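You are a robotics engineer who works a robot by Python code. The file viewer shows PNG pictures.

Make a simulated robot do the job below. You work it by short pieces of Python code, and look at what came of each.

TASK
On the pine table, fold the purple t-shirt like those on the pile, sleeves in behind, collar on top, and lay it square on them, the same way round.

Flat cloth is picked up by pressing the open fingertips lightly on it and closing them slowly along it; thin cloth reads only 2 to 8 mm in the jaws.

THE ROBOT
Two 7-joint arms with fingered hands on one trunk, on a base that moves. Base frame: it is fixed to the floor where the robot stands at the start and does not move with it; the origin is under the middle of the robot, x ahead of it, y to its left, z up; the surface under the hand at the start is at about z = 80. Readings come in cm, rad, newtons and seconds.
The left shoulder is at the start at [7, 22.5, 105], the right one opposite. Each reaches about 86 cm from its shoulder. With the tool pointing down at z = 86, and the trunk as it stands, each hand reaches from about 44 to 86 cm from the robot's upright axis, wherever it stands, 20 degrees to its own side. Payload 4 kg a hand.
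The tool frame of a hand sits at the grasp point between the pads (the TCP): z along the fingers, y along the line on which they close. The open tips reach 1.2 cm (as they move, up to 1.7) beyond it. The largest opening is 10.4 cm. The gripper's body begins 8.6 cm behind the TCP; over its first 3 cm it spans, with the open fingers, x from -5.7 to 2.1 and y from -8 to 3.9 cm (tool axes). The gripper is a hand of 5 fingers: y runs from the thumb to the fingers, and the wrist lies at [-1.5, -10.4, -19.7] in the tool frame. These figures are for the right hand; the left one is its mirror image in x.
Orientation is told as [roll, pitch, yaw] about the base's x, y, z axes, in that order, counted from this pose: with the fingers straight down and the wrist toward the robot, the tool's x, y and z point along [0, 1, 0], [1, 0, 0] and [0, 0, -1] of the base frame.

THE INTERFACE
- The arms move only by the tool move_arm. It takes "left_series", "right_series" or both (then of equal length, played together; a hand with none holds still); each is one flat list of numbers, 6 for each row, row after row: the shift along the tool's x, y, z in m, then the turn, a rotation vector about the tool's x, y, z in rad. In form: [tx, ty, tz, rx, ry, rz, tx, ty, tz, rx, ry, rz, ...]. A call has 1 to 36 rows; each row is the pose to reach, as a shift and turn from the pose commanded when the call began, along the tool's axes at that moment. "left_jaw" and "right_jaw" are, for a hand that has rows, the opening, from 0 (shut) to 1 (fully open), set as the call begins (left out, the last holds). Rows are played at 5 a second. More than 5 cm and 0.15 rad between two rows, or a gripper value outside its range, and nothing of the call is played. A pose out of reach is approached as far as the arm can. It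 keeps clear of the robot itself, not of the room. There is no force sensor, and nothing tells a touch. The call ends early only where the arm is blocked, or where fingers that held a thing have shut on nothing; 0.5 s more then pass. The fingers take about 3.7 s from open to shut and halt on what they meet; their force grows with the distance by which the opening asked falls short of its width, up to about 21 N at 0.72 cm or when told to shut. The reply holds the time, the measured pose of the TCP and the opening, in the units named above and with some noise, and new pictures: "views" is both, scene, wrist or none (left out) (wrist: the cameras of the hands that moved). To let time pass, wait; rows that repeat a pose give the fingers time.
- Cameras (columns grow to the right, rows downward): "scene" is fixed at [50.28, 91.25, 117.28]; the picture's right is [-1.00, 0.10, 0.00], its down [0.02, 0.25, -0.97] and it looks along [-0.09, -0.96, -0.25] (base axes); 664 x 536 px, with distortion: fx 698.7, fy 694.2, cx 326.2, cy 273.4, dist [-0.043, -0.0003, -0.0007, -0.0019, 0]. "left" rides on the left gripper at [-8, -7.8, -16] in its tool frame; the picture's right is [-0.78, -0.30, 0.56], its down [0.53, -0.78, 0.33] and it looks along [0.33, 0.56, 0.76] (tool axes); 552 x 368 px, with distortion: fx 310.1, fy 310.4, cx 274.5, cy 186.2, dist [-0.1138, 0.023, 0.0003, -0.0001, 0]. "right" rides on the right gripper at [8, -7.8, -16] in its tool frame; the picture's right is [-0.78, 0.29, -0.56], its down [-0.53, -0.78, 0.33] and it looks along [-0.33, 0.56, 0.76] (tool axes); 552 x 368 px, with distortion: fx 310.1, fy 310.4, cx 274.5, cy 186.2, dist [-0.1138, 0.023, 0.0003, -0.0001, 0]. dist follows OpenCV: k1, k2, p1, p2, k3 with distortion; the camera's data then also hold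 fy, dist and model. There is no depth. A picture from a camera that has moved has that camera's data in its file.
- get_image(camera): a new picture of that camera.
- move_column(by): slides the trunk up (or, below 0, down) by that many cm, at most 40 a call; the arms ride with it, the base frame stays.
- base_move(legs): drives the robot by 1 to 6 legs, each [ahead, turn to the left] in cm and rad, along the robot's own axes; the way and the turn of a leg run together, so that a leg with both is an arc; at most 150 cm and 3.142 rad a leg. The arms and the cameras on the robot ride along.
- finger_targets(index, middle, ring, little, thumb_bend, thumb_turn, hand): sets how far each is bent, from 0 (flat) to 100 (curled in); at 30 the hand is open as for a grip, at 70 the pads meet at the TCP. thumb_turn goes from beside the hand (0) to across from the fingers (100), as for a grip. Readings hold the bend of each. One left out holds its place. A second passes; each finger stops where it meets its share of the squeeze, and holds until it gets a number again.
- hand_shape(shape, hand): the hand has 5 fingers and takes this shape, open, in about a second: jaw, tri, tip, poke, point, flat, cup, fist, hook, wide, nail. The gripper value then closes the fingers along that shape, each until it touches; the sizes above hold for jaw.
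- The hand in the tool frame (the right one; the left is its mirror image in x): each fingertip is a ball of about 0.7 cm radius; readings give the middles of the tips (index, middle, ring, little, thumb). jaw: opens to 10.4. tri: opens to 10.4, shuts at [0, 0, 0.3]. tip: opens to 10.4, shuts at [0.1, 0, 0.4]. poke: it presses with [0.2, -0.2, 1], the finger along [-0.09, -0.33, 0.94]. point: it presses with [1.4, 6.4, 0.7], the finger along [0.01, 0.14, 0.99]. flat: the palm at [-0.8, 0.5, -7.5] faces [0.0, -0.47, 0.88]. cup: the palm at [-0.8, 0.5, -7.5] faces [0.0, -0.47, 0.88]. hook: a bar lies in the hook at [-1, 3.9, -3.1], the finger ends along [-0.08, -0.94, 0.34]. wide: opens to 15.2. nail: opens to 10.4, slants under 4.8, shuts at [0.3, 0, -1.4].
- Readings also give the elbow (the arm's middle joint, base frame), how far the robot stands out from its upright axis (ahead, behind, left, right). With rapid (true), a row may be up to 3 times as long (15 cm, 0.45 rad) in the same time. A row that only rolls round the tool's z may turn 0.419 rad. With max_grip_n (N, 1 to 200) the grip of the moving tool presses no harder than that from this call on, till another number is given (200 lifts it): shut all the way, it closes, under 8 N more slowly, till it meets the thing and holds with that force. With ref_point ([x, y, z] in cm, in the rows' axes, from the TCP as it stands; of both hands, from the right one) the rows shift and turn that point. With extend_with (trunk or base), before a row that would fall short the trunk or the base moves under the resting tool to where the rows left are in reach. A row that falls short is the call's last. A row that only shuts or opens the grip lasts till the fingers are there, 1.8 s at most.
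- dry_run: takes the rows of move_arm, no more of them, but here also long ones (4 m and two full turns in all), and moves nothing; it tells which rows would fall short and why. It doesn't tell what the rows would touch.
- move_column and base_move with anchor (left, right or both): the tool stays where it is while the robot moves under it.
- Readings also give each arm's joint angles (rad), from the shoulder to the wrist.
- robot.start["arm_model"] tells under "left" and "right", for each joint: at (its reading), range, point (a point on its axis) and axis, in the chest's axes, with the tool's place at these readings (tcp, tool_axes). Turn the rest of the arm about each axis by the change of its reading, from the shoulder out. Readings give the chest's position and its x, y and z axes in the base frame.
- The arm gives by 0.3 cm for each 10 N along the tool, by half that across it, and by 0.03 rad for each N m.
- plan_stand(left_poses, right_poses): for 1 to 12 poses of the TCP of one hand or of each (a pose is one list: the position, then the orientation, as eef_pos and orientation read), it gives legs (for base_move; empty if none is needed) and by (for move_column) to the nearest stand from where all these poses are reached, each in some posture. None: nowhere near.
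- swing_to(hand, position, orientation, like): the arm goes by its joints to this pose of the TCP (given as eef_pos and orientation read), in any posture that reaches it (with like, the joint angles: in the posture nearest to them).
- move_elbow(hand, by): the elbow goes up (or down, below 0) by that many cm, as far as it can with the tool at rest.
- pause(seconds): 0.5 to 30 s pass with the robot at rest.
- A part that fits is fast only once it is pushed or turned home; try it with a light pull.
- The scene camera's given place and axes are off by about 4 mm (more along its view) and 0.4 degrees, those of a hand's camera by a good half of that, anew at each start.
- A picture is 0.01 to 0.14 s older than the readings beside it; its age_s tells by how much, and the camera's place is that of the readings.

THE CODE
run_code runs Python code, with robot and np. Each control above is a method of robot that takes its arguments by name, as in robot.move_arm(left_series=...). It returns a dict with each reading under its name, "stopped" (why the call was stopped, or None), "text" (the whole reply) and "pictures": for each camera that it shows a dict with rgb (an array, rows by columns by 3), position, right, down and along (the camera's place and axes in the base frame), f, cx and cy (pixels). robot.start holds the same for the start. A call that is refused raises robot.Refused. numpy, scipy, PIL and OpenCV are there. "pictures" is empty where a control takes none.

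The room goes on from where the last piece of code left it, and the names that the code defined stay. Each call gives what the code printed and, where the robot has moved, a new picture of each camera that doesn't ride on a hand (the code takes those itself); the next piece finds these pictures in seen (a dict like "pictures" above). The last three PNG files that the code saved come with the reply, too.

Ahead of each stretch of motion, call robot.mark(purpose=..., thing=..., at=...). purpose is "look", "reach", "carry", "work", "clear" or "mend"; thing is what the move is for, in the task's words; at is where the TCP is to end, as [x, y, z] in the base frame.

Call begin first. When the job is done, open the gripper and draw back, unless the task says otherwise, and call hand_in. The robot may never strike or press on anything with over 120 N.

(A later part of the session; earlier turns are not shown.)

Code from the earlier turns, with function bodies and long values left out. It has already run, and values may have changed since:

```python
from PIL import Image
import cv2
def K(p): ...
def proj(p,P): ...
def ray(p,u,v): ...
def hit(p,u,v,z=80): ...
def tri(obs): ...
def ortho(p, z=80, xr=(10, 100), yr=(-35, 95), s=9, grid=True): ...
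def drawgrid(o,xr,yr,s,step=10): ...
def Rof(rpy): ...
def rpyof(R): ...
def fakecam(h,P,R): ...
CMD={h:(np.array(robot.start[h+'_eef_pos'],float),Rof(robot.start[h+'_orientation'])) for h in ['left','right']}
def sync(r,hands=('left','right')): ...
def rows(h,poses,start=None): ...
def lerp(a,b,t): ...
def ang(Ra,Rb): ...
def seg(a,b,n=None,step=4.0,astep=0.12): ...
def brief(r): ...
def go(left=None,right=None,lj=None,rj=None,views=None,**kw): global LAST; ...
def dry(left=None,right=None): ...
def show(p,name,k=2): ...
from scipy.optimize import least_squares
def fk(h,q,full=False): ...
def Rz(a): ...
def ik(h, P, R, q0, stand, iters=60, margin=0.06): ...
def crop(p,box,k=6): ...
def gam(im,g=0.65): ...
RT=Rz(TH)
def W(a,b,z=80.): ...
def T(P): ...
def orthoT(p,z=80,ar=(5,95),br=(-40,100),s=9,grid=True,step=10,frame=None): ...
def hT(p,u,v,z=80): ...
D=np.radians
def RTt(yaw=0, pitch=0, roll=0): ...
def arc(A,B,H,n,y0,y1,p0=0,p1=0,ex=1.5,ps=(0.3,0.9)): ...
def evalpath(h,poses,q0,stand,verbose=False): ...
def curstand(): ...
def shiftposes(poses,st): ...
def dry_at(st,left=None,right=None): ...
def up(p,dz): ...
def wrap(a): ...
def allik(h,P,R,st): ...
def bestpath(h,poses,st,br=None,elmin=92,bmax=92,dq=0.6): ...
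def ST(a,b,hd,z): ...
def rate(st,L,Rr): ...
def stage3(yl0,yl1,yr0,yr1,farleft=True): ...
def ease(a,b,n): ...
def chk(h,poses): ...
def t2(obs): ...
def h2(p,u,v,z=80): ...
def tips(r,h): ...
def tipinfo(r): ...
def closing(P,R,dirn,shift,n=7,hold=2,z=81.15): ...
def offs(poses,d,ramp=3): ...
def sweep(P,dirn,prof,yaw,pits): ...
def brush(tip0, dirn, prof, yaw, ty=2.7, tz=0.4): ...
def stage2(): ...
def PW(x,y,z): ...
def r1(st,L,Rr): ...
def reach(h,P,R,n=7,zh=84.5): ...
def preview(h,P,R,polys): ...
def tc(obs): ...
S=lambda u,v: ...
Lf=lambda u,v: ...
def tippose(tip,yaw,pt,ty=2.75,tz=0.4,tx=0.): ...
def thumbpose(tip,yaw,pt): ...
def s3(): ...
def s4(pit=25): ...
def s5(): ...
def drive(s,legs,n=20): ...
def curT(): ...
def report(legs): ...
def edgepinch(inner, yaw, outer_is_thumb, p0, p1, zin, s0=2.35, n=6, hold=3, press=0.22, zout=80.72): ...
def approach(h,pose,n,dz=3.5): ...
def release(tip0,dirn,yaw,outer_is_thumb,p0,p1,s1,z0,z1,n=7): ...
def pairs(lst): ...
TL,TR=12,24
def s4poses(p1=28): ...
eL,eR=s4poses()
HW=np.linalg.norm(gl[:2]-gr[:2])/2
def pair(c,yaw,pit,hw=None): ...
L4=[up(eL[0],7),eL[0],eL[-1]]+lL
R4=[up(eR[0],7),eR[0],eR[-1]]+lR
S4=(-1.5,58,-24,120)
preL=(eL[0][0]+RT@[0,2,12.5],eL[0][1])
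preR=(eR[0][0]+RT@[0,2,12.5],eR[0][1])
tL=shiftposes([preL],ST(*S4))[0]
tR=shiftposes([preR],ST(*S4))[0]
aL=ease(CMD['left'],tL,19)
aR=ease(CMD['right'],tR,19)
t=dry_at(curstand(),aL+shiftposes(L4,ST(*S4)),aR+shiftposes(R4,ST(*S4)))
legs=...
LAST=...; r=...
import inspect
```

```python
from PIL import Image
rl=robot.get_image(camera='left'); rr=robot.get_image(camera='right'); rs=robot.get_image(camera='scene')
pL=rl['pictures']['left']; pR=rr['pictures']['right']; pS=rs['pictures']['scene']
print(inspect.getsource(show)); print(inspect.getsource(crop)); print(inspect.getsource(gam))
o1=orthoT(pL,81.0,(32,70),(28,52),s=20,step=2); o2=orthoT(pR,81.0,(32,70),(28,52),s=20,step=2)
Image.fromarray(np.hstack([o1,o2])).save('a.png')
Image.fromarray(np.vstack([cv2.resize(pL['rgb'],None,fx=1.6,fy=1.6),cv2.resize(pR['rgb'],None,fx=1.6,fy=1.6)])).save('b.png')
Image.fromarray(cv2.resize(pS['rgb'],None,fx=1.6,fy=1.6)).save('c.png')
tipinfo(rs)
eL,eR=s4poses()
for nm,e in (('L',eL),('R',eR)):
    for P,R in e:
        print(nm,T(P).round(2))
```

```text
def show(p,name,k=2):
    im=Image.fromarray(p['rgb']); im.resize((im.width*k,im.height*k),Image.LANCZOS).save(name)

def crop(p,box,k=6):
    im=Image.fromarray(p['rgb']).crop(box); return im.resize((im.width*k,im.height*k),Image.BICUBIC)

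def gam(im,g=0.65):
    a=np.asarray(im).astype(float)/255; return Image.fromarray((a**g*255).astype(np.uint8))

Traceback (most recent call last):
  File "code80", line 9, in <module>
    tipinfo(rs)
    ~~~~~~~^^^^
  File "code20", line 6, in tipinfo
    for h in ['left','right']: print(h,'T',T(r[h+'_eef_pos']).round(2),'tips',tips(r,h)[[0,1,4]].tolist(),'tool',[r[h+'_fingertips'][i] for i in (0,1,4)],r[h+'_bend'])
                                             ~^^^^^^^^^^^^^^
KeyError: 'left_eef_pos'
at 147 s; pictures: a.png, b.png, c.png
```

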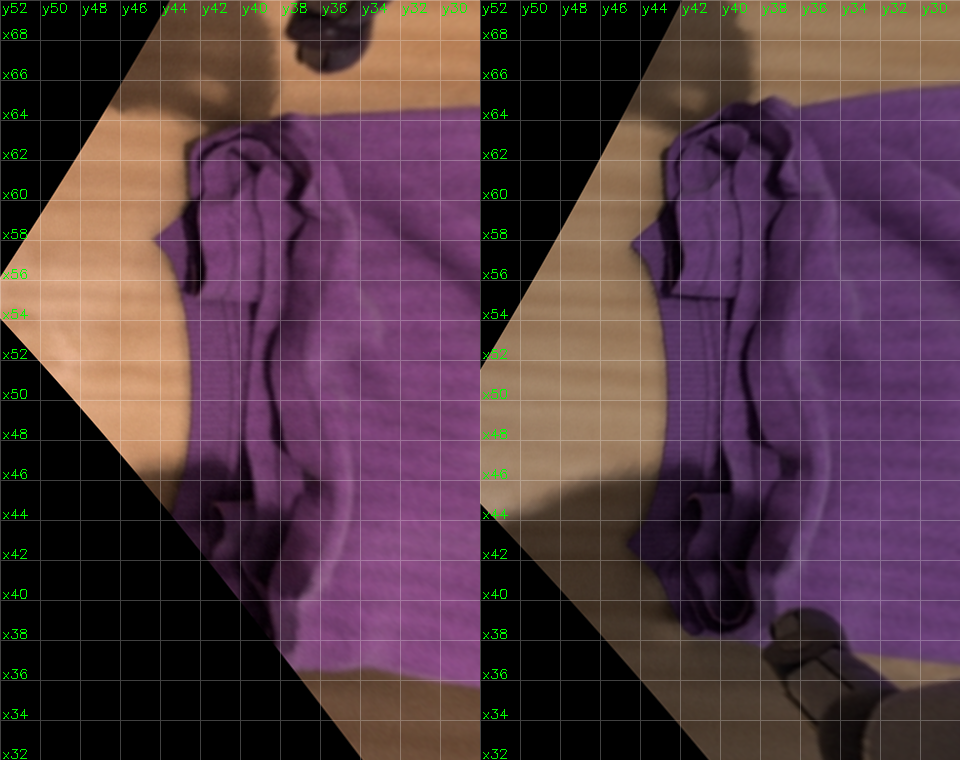

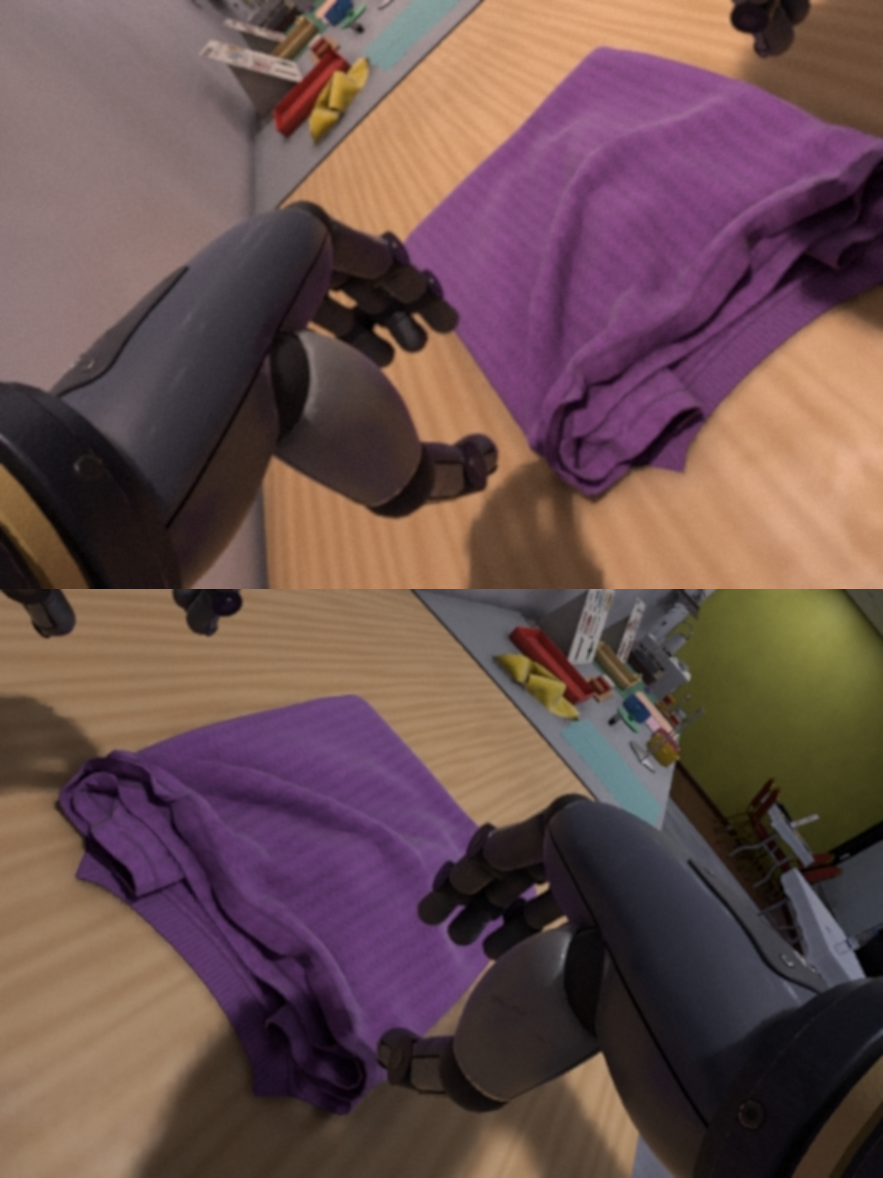

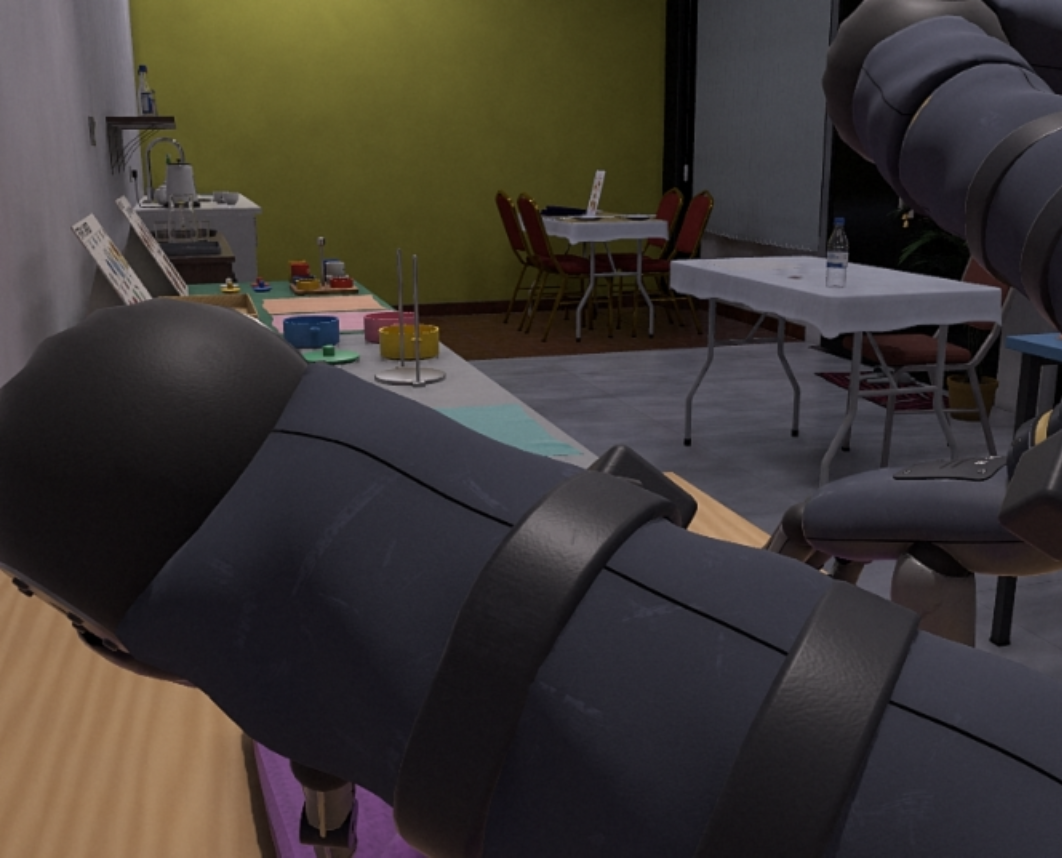

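```python
eL=edgepinch((60.4,36.9),-90-TL,True,15,28,82.0,s0=3.3,n=9,zout=80.74); eR=edgepinch((42.0,37.4),-90+TR,True,15,28,82.0,s0=3.3,n=9,zout=80.74)
for nm,e in (('L',eL),('R',eR)):
    print(nm,T(e[0][0]).round(2),T(e[-1][0]).round(2),'thumb',T(e[0][0]+e[0][1]@np.array([0,-3.35,0.3])).round(2))
aL=approach('left',eL[0],4); aR=approach('right',eR[0],4)
print(chk('left',aL+eL[1:]),chk('right',aR+eR[1:]))
txt=dry_at(curstand(),aL+eL[1:],aR+eR[1:]); print(txt)
```

```text
L [61.08 40.12 81.68] [60.58 37.77 81.85] thumb [61.74 43.21 80.52]
R [40.66 40.41 81.68] [41.64 38.21 81.85] thumb [39.38 43.29 80.52]
(np.float64(2.59), np.float64(0.038)) (np.float64(2.62), np.float64(0.038))
every row is in reach
at 147 s; pictures: scene
```

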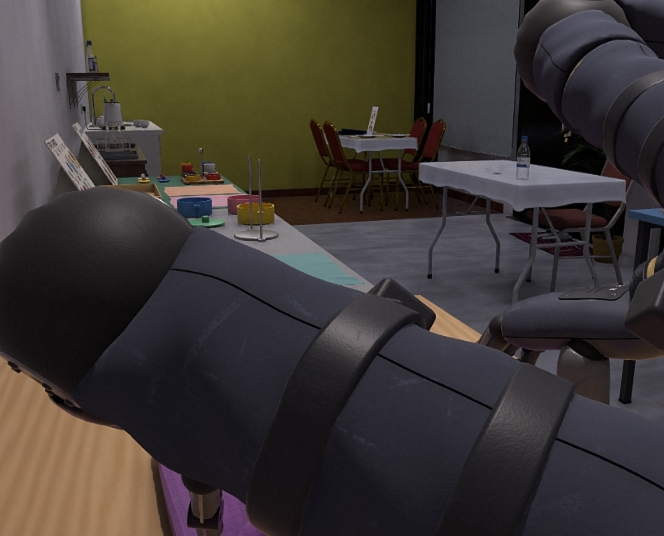

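```python
eL=edgepinch((60.4,36.9),-90-TL,True,15,28,82.0,s0=3.42,n=9,zout=80.74); eR=edgepinch((42.0,37.3),-90+TR,True,15,28,82.0,s0=3.42,n=9,zout=80.74)
aL=approach('left',eL[0],4); aR=approach('right',eR[0],4)
robot.mark(purpose='reach',thing='purple t-shirt (both shoulders)',at=[float(x) for x in eL[0][0]])
r=go(aL,aR,lj=0.525,rj=0.525,views='wrist')
tipinfo(r)
pL,pR=r['pictures']['left'],r['pictures']['right']
Image.fromarray(np.vstack([np.asarray(gam(cv2.resize(pL['rgb'],None,fx=1.8,fy=1.8))),np.asarray(gam(cv2.resize(pR['rgb'],None,fx=1.8,fy=1.8)))])).save('b.png')
```

```text
t 148.9 stopped None
  left [52.4, 51.13, 82.06] [0.0, -0.257, -1.59] w 5.35 q [0.808, 0.307, -0.616, 0.965, 1.461, -1.189, -1.229] elb [26.9, 80.7, 99.6] | err [0.   0.07 0.35]
  right [32.19, 47.44, 82.04] [0.0, -0.257, -0.965] w 5.33 q [1.234, -0.035, -1.958, 1.669, 0.681, -2.011, 2.522] elb [21.2, 29.7, 108.8] | err [-0.05  0.08  0.33]
  base [-10.86, 57.59, -0.236] chest [-11.01, 57.73, 120.41]
left T [61.12 40.3  82.06] tips [[59.78, 37.13, 82.49], [61.4, 36.74, 82.52], [61.86, 43.55, 80.82]] tool [[-0.65, 3.38, 0.44], [1.01, 3.43, 0.43], [0.04, -3.54, 0.35]] [49.0, 49.0, 49.0, 49.0, 50.0, 100.0]
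right T [40.58 40.5  82.04] tips [[42.46, 37.67, 82.49], [40.98, 36.96, 82.51], [39.21, 43.49, 80.95]] tool [[0.58, 3.35, 0.41], [-1.06, 3.41, 0.41], [-0.04, -3.46, 0.22]] [49.0, 49.0, 49.0, 49.0, 50.0, 100.0]
at 149 s; pictures: scene, b.png
```

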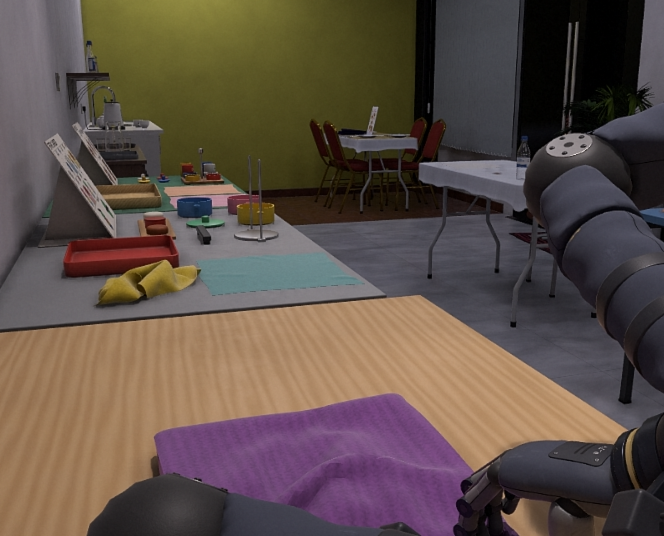

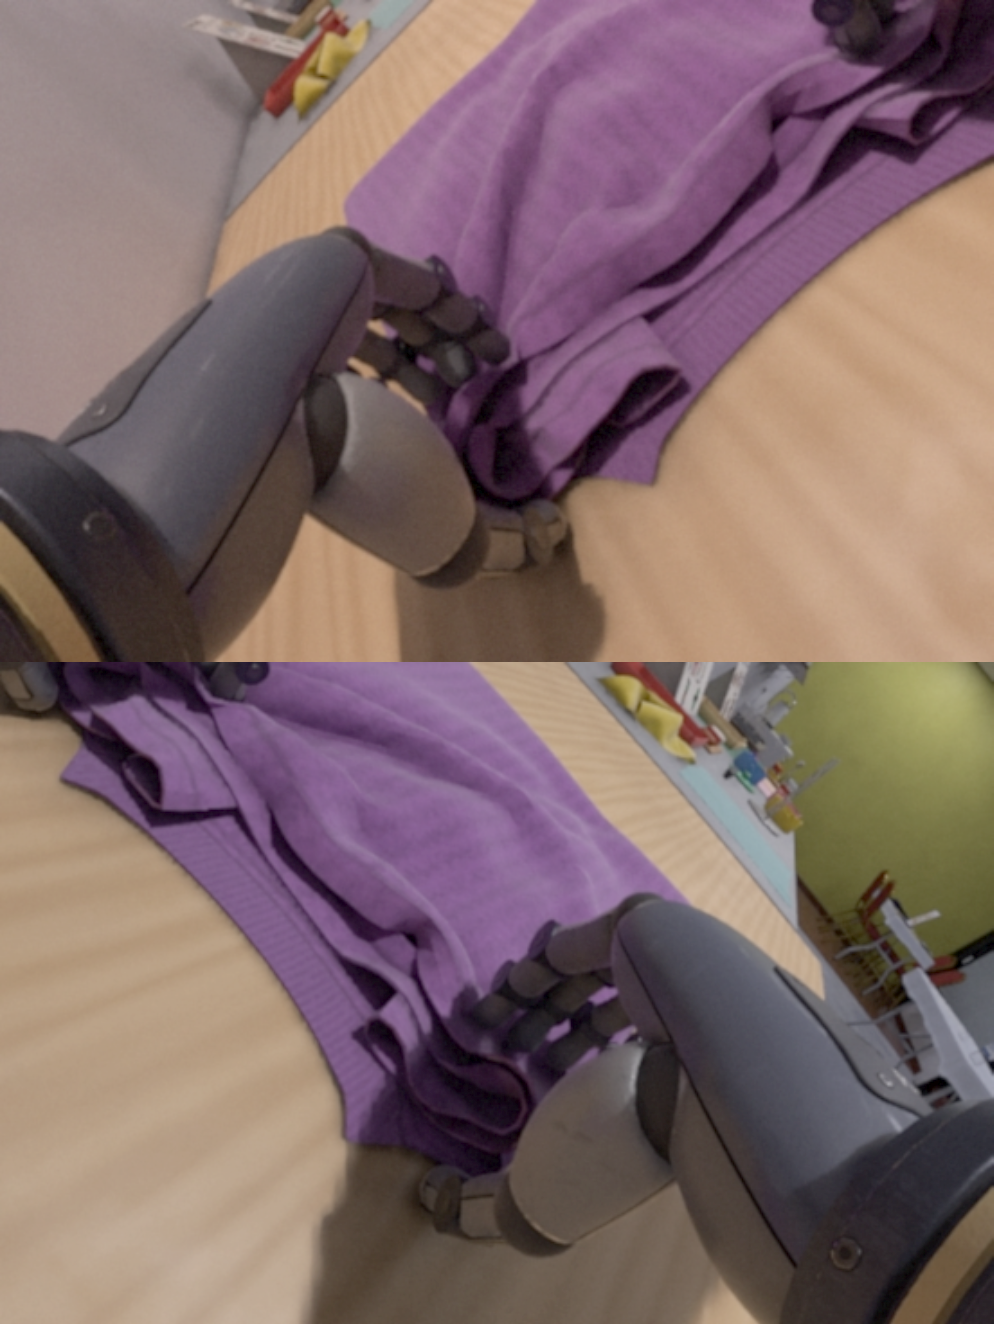

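```python
def s4close(inner,yaw,n=10,hold=3,s0=3.42,zin=82.42,zout=80.76,press=0.25,pmax=32):
    out=[]
    for i in range(0,n+hold+1):
        u=0 if i==0 else min(1,(i+0.5)/n); s=s0+(0.75-s0)*u
        p=np.interp(s,[0.75,1.6,2.0,2.5,3.0,3.42],[pmax,pmax,28.5,23.5,20,18.3]); R=RTt(yaw,p)
        f=R@np.array([0,s,0.4+0.08*u]); th=R@np.array([0,-s-0.05,0.3+0.08*u])
        P=W(inner[0],inner[1],0)-f; P[2]=max(zin-f[2],zout-th[2])-press
        out.append((P,R))
    return out
eL=s4close((60.45,37.0),-90-TL); eR=s4close((41.95,37.35),-90+TR)
for P,R in eL: print(T(P).round(2), T(P+R@np.array([0,-1,0]))[2].round(2))
print(chk('left',eL),chk('right',eR))
print(dry_at(curstand(),eL,eR))
r=go([eL[0],eL[0]],[eR[0],eR[0]])
tipinfo(r)
```

```text
[61.15 40.3  81.88] 81.57
[61.07 39.91 81.85] 81.51
[61.01 39.65 81.84] 81.47
[60.96 39.39 81.83] 81.43
[60.9  39.13 81.82] 81.37
[60.85 38.88 81.78] 81.3
[60.8  38.64 81.71] 81.19
[60.75 38.41 81.81] 81.28
[60.7  38.2  81.96] 81.43
[60.66 37.98 82.11] 81.58
[60.64 37.87 82.18] 81.65
[60.64 37.87 82.18] 81.65
[60.64 37.87 82.18] 81.65
[60.64 37.87 82.18] 81.65
(np.float64(0.4), np.float64(0.058)) (np.float64(0.4), np.float64(0.058))
every row is in reach
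t 149.9 stopped None
  left [52.48, 51.25, 82.3] [0.005, -0.316, -1.59] w 5.45 q [0.791, 0.312, -0.579, 0.962, 1.508, -1.187, -1.278] elb [26.5, 81.0, 99.1] | err [0.05 0.11 0.42]
  right [32.09, 47.5, 82.32] [0.002, -0.309, -0.963] w 5.45 q [1.285, -0.086, -2.03, 1.658, 0.74, -2.014, 2.587] elb [21.9, 31.2, 110.2] | err [-0.11  0.13  0.44]
  base [-10.85, 57.59, -0.236] chest [-11.06, 57.71, 120.28]
left T [61.22 40.4  82.3 ] tips [[59.89, 37.26, 82.93], [61.51, 36.87, 82.96], [61.84, 43.63, 80.88]] tool [[-0.65, 3.38, 0.44], [1.01, 3.43, 0.43], [-0.07, -3.56, 0.33]] [49.0, 49.0, 49.0, 49.0, 49.0, 100.0]
right T [40.49 40.57 82.32] tips [[42.37, 37.78, 82.95], [40.89, 37.06, 82.96], [39.21, 43.48, 80.89]] tool [[0.58, 3.35, 0.41], [-1.06, 3.41, 0.41], [0.0, -3.46, 0.4]] [49.0, 49.0, 49.0, 49.0, 52.0, 100.0]
at 150 s; pictures: scene
```

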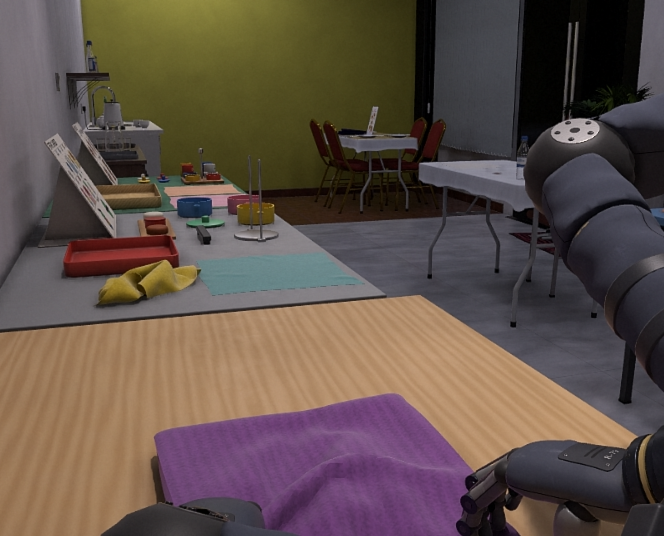

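```python
def s4pose(inner,yaw,s,p,zin,zout,press=0.25,u=0):
    R=RTt(yaw,p); f=R@np.array([0,s,0.42+0.06*u]); th=R@np.array([0,-s-0.08,0.33+0.05*u])
    P=W(inner[0],inner[1],0)-f; P[2]=max(zin-f[2],zout-th[2])-press
    return P,R
IL=(60.45,37.0); IR=(41.95,37.35)
a=[s4pose(IL,-90-TL,3.42,p,81.9,80.88) for p in (14,11,11)]; b=[s4pose(IR,-90+TR,3.42,p,81.9,80.88) for p in (14,11,11)]
print(chk('left',a),chk('right',b))
r=go(a,b,views='wrist'); tipinfo(r)
pL,pR=r['pictures']['left'],r['pictures']['right']
Image.fromarray(np.vstack([np.asarray(gam(cv2.resize(pL['rgb'],None,fx=1.8,fy=1.8))),np.asarray(gam(cv2.resize(pR['rgb'],None,fx=1.8,fy=1.8)))])).save('b.png')
```

```text
(np.float64(0.18), np.float64(0.075)) (np.float64(0.18), np.float64(0.075))
t 151.0 stopped None
  left [52.44, 51.12, 81.85] [0.004, -0.192, -1.588] w 5.36 q [0.829, 0.307, -0.653, 0.979, 1.412, -1.194, -1.173] elb [27.2, 80.6, 100.0] | err [ 0.01 -0.08  0.23]
  right [32.21, 47.32, 81.81] [0.002, -0.19, -0.965] w 5.42 q [1.272, -0.012, -1.963, 1.688, 0.747, -1.941, 2.536] elb [21.5, 28.9, 110.0] | err [ 0.05 -0.11  0.19]
  base [-10.85, 57.59, -0.236] chest [-10.94, 57.64, 120.38]
left T [61.16 40.28 81.85] tips [[59.83, 37.09, 82.06], [61.53, 36.61, 82.09], [61.81, 43.46, 80.94]] tool [[-0.65, 3.38, 0.44], [1.12, 3.5, 0.44], [-0.02, -3.36, 0.27]] [49.0, 49.0, 49.0, 49.0, 50.0, 100.0]
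right T [40.58 40.38 81.81] tips [[42.47, 37.53, 82.04], [40.99, 36.81, 82.05], [39.21, 43.54, 80.93]] tool [[0.58, 3.35, 0.41], [-1.06, 3.41, 0.41], [0.03, -3.55, 0.21]] [49.0, 49.0, 49.0, 49.0, 50.0, 100.0]
at 151 s; pictures: scene, b.png
```

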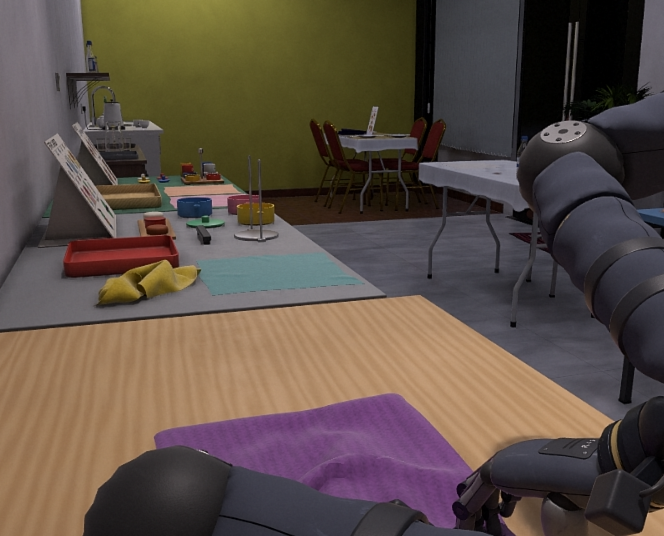

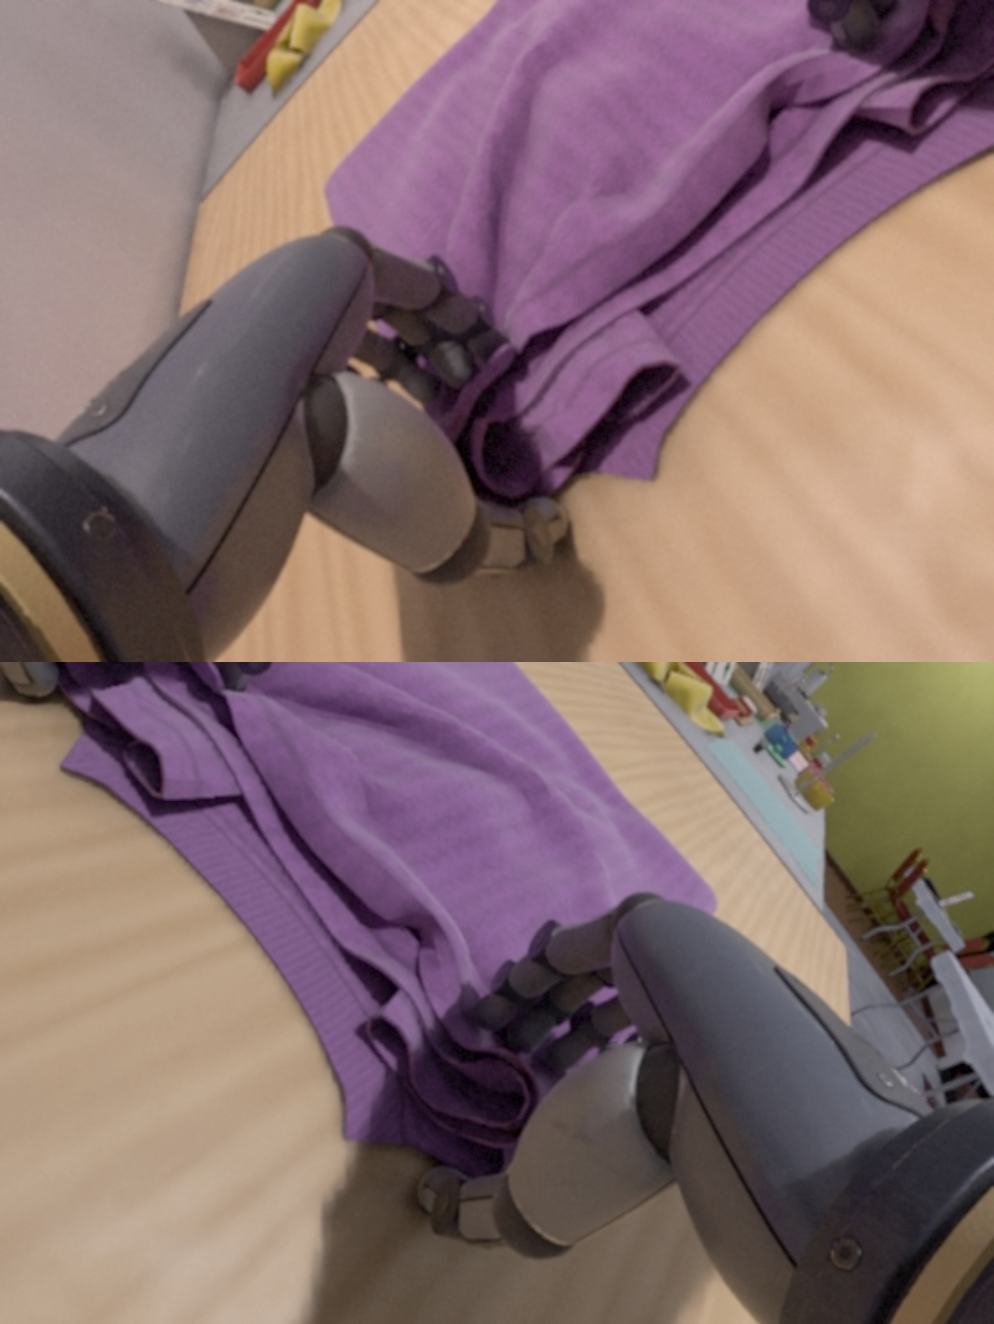

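```python
def s4c(inner,yaw,n=10,hold=3,s0=3.42):
    out=[]
    for i in range(1,n+hold+1):
        u=min(1,(i+0.5)/n); s=s0+(0.75-s0)*u
        p=np.interp(s,[0.75,1.3,1.7,2.1,2.75,3.42],[28,26,21.5,17.3,13.2,11])
        out.append(s4pose(inner,yaw,s,p,81.95,80.86,0.27,u))
    return out
cL=s4c(IL,-90-TL); cR=s4c(IR,-90+TR)
print(chk('left',cL),chk('right',cR),[T(p[0]).round(2).tolist() for p in cL[::2]])
r=go(cL,cR,lj=0,rj=0,max_grip_n=15,views='wrist'); tipinfo(r)
pL,pR=r['pictures']['left'],r['pictures']['right']
Image.fromarray(np.vstack([np.asarray(gam(cv2.resize(pL['rgb'],None,fx=1.8,fy=1.8))),np.asarray(gam(cv2.resize(pR['rgb'],None,fx=1.8,fy=1.8)))])).save('b.png')
```

```text
(np.float64(0.4), np.float64(0.052)) (np.float64(0.4), np.float64(0.052)) [[61.08, 39.98, 81.58], [60.97, 39.46, 81.58], [60.86, 38.95, 81.58], [60.76, 38.45, 81.55], [60.66, 37.98, 81.69], [60.63, 37.87, 81.75], [60.63, 37.87, 81.75]]
t 154.1 stopped None
  left [52.36, 48.61, 82.07] [0.003, -0.492, -1.593] w 0.0 q [0.763, 0.243, -0.494, 0.852, 1.628, -1.171, -1.457] elb [25.9, 79.0, 98.3] | err [-0.02 -0.04  0.32]
  right [33.63, 45.44, 81.89] [0.004, -0.485, -0.962] w 0.0 q [1.339, -0.176, -2.21, 1.576, 0.78, -2.012, 2.674] elb [22.5, 33.9, 111.8] | err [0.01 0.1  0.14]
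  base [-10.85, 57.59, -0.236] chest [-10.95, 57.73, 120.4]
left T [60.61 37.83 82.07] tips [[60.09, 37.11, 81.99], [61.54, 36.95, 81.69], [60.78, 38.71, 81.23]] tool [[-0.36, 0.68, 0.45], [1.1, 0.41, 0.65], [-0.02, -1.19, 0.32]] [67.0, 70.0, 72.0, 72.0, 68.0, 100.0]
right T [41.62 38.26 81.89] tips [[42.53, 38.25, 81.55], [40.73, 37.2, 81.67], [41.24, 39.25, 81.05]] tool [[0.83, 0.18, 0.48], [-1.24, 0.44, 0.48], [0.06, -1.33, 0.25]] [69.0, 70.0, 71.0, 72.0, 67.0, 100.0]
at 154 s; pictures: scene, b.png
```

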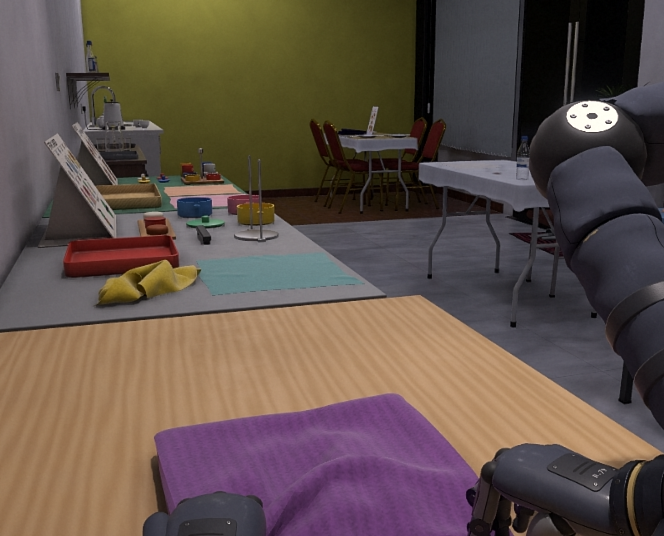

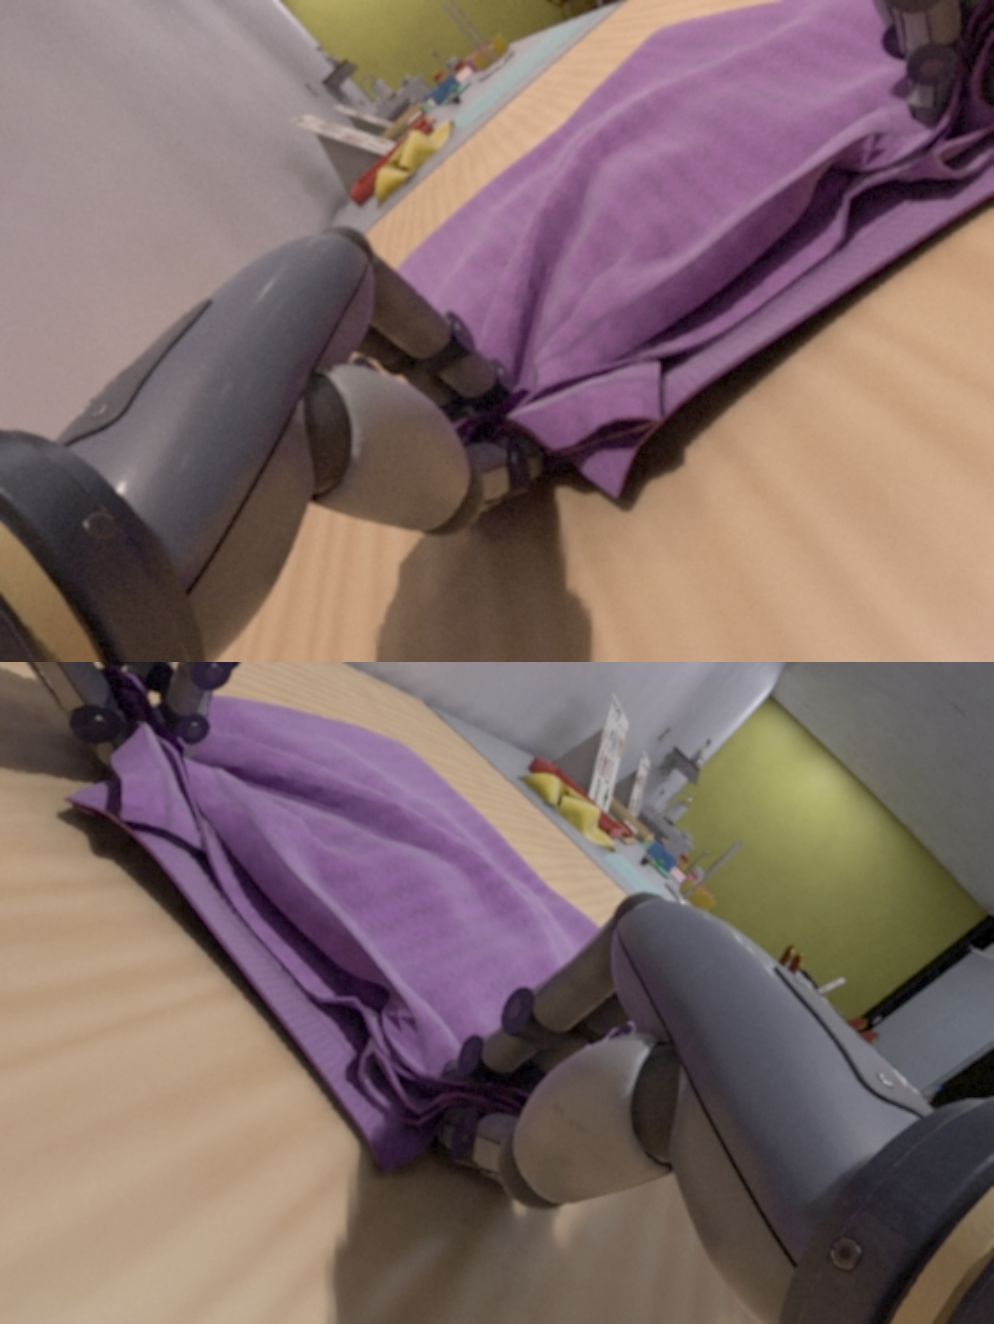

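```python
print(LAST['time'], T(CMD['left'][0]).round(2), T(CMD['right'][0]).round(2))
rl=robot.get_image(camera='left'); rr=robot.get_image(camera='right')
pL=rl['pictures']['left']; pR=rr['pictures']['right']
print(rl['text'][:300])
im=np.vstack([np.hstack([np.asarray(gam(crop(pR,(0,0,140,110),5),0.55)),np.asarray(gam(crop(pL,(412,0,552,110),5),0.55))]),np.hstack([np.asarray(gam(crop(pL,(230,180,370,290),5),0.55)),np.asarray(gam(crop(pR,(180,180,320,290),5),0.55))])])
Image.fromarray(im).save('a.png')
print(HW,TL,TR, np.linalg.norm(CMD['left'][0]-CMD['right'][0]))
```

```text
154.1 [60.63 37.87 81.75] [41.59 38.16 81.75]
taken
9.476652834369267 12 24 19.047783910681126
at 155 s; pictures: a.png
```

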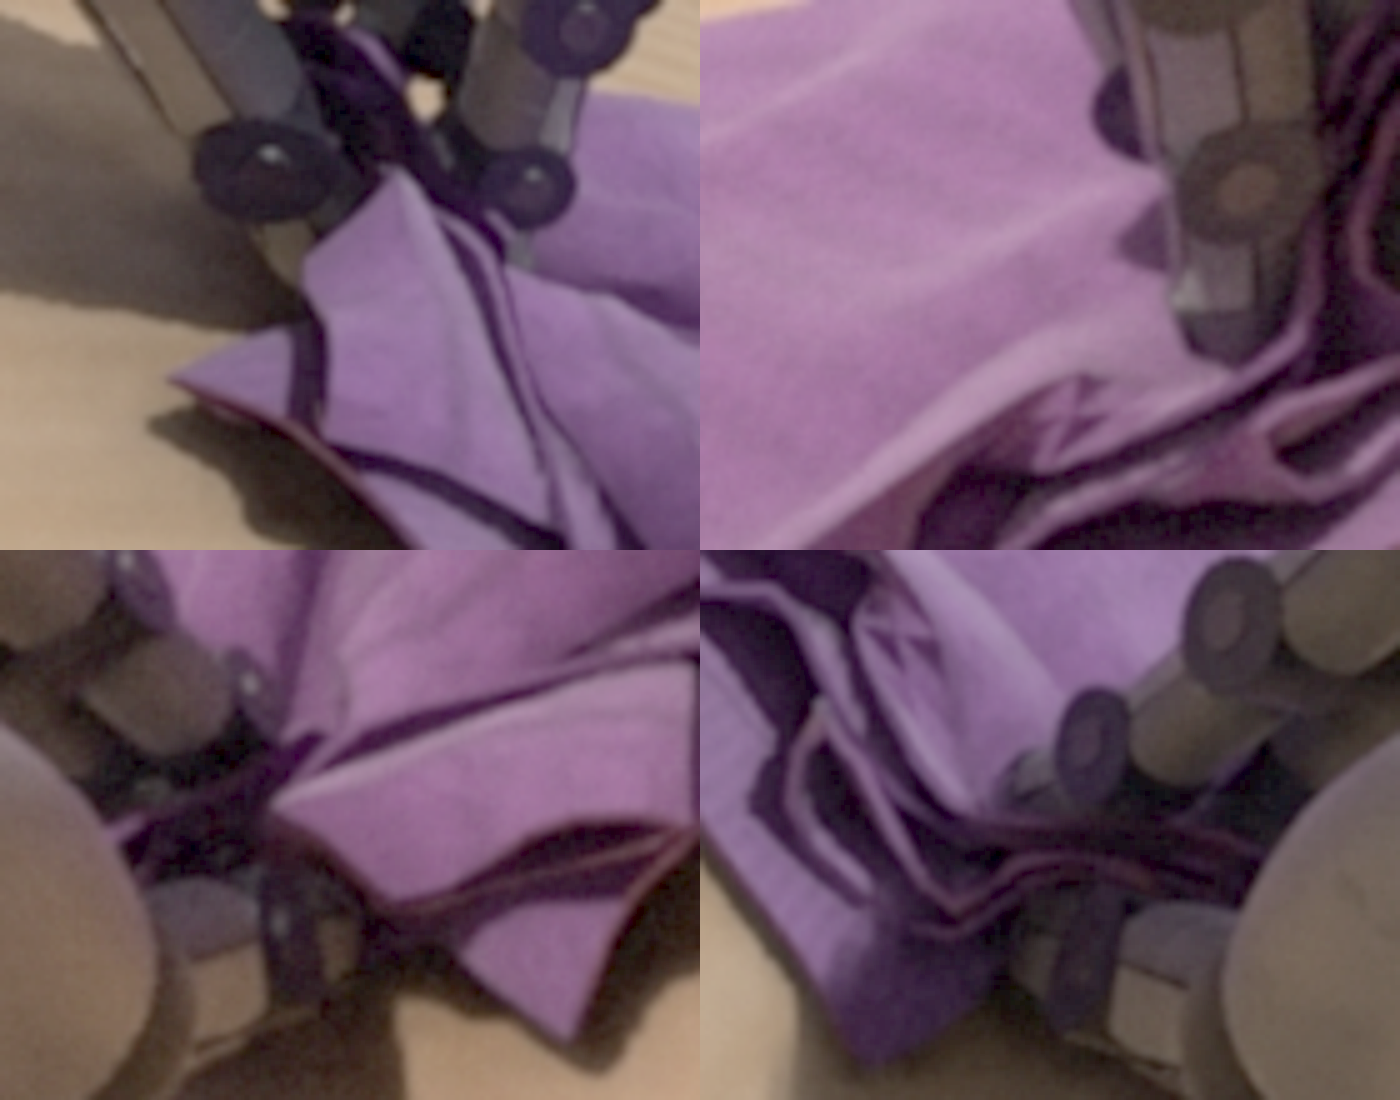

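```python
HW=9.5
from scipy.interpolate import PchipInterpolator
def keypath(keys,n,easein=True,easeout=True):
    K=np.array([list(c)+[y,p] for c,y,p in keys],float)
    d=np.r_[0,np.cumsum(np.maximum(np.linalg.norm(np.diff(K[:,:3],axis=0),axis=1)/4.0,np.hypot(np.diff(K[:,3]),np.diff(K[:,4]))/7.0))]
    f=PchipInterpolator(d/d[-1],K); u=(np.arange(n)+1)/n
    if easein and easeout: w=0.6*u+0.4*(0.5-0.5*np.cos(np.pi*u))
    elif easein: w=0.6*u+0.4*(1-np.cos(np.pi*u/2))
    elif easeout: w=0.6*u+0.4*np.sin(np.pi*u/2)
    else: w=u
    return [(tuple(k[:3]),k[3],k[4]) for k in f(w)]
k1=[((51.11,38.0,81.9),-90.3,28),((50.8,37,88),-90,27),((50.3,35.5,97),-88,26)]
L1,R1=pairs(keypath(k1,9))
print(chk('left',L1),chk('right',R1)); print(dry_at(curstand(),L1,R1))
robot.mark(purpose='carry',thing='purple t-shirt (to the pile)',at=[float(x) for x in PW(13,9.5,85)])
r=go(L1,R1,views='both'); tipinfo(r)
pL,pR=r['pictures']['left'],r['pictures']['right']
Image.fromarray(np.vstack([np.asarray(gam(cv2.resize(pL['rgb'],None,fx=1.8,fy=1.8))),np.asarray(gam(cv2.resize(pR['rgb'],None,fx=1.8,fy=1.8)))])).save('b.png')
```

```text
(np.float64(2.08), np.float64(0.009)) (np.float64(2.09), np.float64(0.009))
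every row is in reach
t 156.8 stopped None
  left [51.98, 46.54, 96.94] [-0.002, -0.457, -1.553] w 0.0 q [0.883, 0.33, -0.545, 1.239, 1.525, -1.204, -0.941] elb [28.4, 81.2, 101.3] | err [ 0.04  0.05 -0.06]
  right [33.47, 42.21, 96.93] [-0.009, -0.454, -0.927] w 0.0 q [1.777, -0.03, -2.061, 1.957, 1.075, -2.021, 2.641] elb [22.7, 29.1, 125.9] | err [ 0.05 -0.04 -0.07]
  base [-10.86, 57.59, -0.236] chest [-10.83, 57.68, 120.03]
left T [59.84 35.87 96.94] tips [[59.27, 35.19, 96.77], [60.81, 34.95, 96.7], [59.93, 36.78, 96.19]] tool [[-0.45, 0.62, 0.49], [1.11, 0.56, 0.54], [-0.07, -1.15, 0.27]] [68.0, 70.0, 72.0, 72.0, 68.0, 100.0]
right T [40.85 35.12 96.93] tips [[41.78, 35.12, 96.62], [39.95, 34.17, 96.61], [40.46, 36.06, 96.01]] tool [[0.84, 0.23, 0.45], [-1.22, 0.27, 0.5], [0.07, -1.32, 0.38]] [69.0, 70.0, 71.0, 72.0, 67.0, 100.0]
at 157 s; pictures: scene, b.png
```

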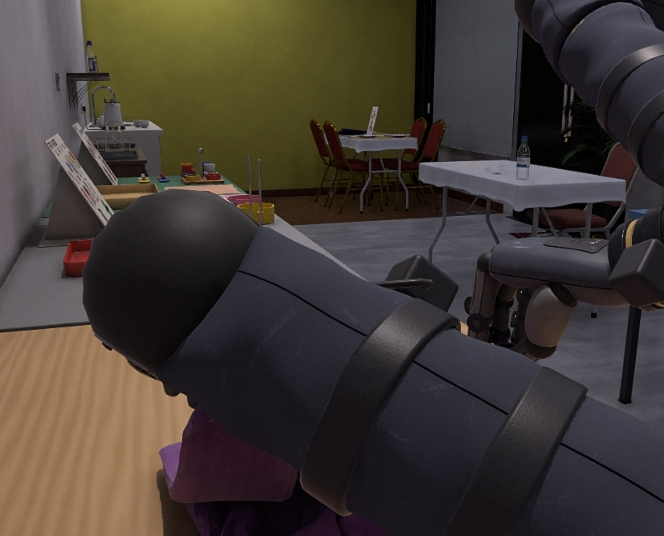

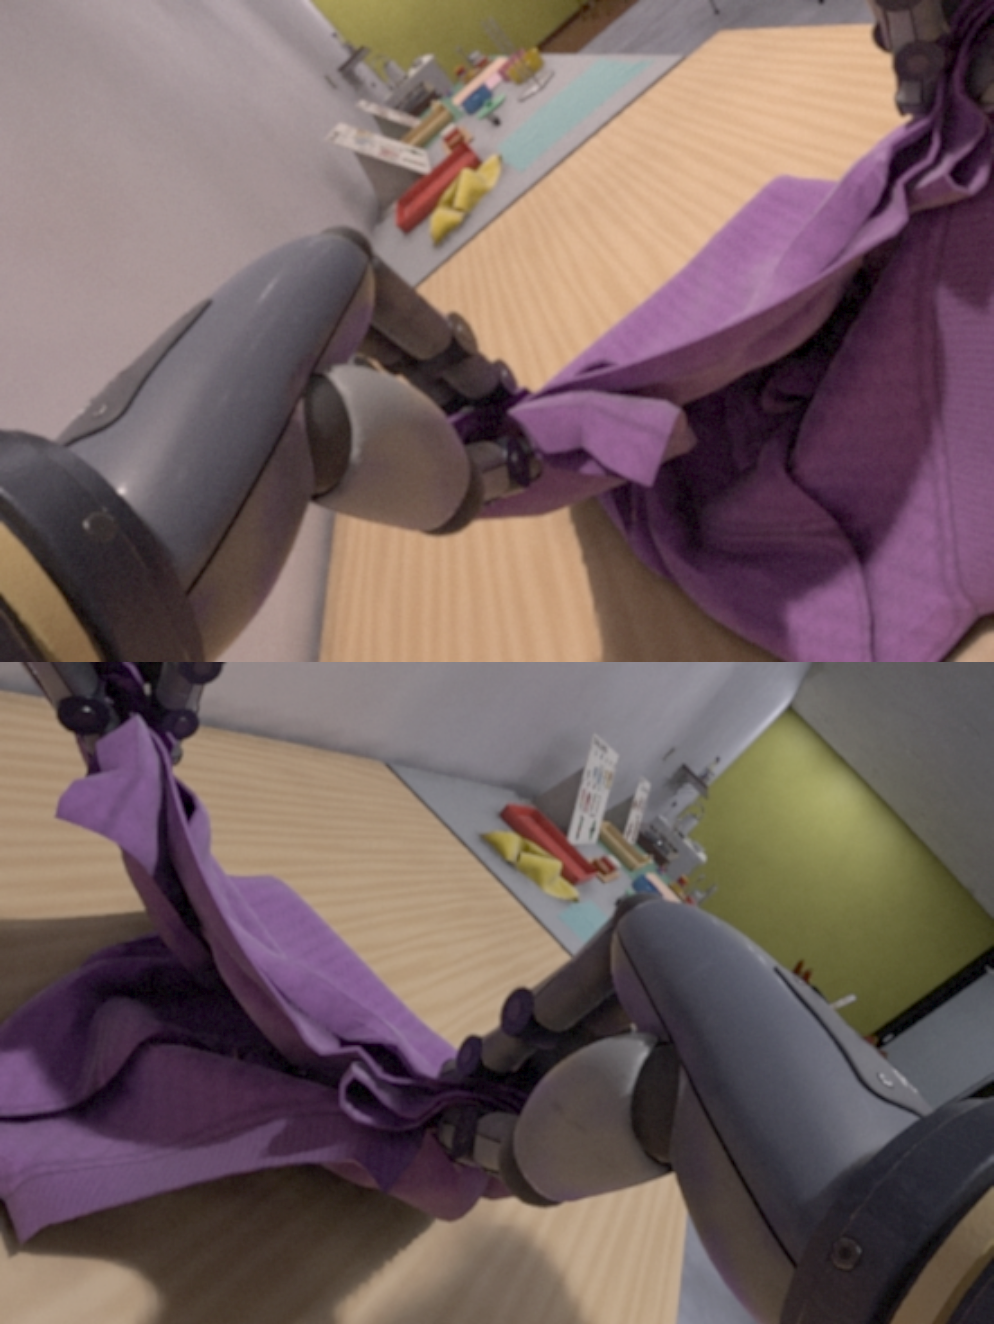

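```python
o1=orthoT(pL,80.5,(30,72),(10,52),s=16,step=4); o2=orthoT(pR,80.5,(30,72),(10,52),s=16,step=4)
Image.fromarray(np.hstack([np.asarray(gam(o1)),np.asarray(gam(o2))])).save('a.png')
pL18,pR18=pL,pR
```

```text
at 157 s; pictures: a.png
```

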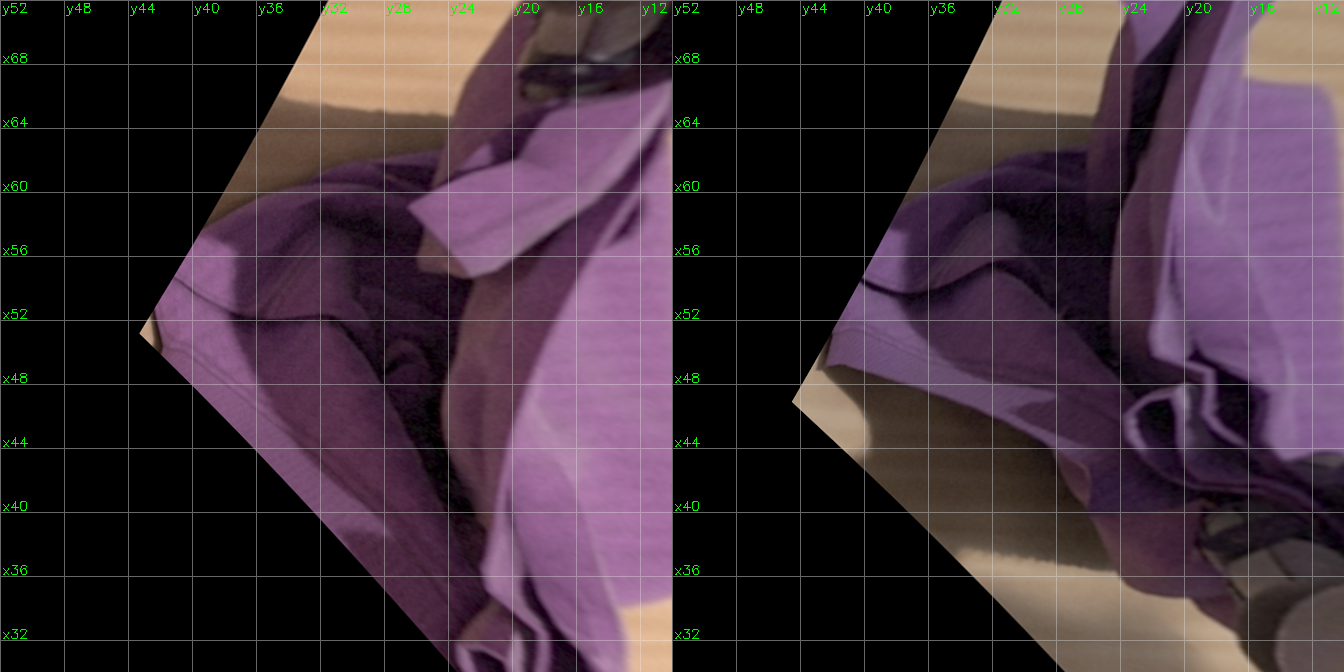

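```python
qL=rl['pictures']['left']; qR=rr['pictures']['right']
X,e=tri([(qL,620/1.8-.22,500/1.8-.22),(qR,66/1.8-.22,(800-662)/1.8-.22)]); print('far collar tip after closing',T(X).round(2),e)
print('near collar tip ray', [T(hit(qR,385/1.8,(1168-662)/1.8,z)).round(1) for z in (80.2,81,82)])
im=np.vstack([np.asarray(gam(crop(qL,(240,200,380,300),8),0.45)),np.asarray(gam(crop(qR,(10,0,150,100),8),0.45))])
Image.fromarray(im).save('a.png')
im=np.vstack([np.asarray(gam(crop(pL,(250,170,552,368),4),0.5)),np.asarray(gam(crop(pR,(0,130,302,340),4),0.5))])
Image.fromarray(im).save('b.png')
```

```text
far collar tip after closing [58.39 41.9  80.66] [array([-0.3, -0.4]), array([-0.4,  0.2])]
near collar tip ray [array([42.4, 42.1, 80.2]), array([42.5, 43. , 81. ]), array([42.5, 44. , 82. ])]
at 157 s; pictures: a.png, b.png
```

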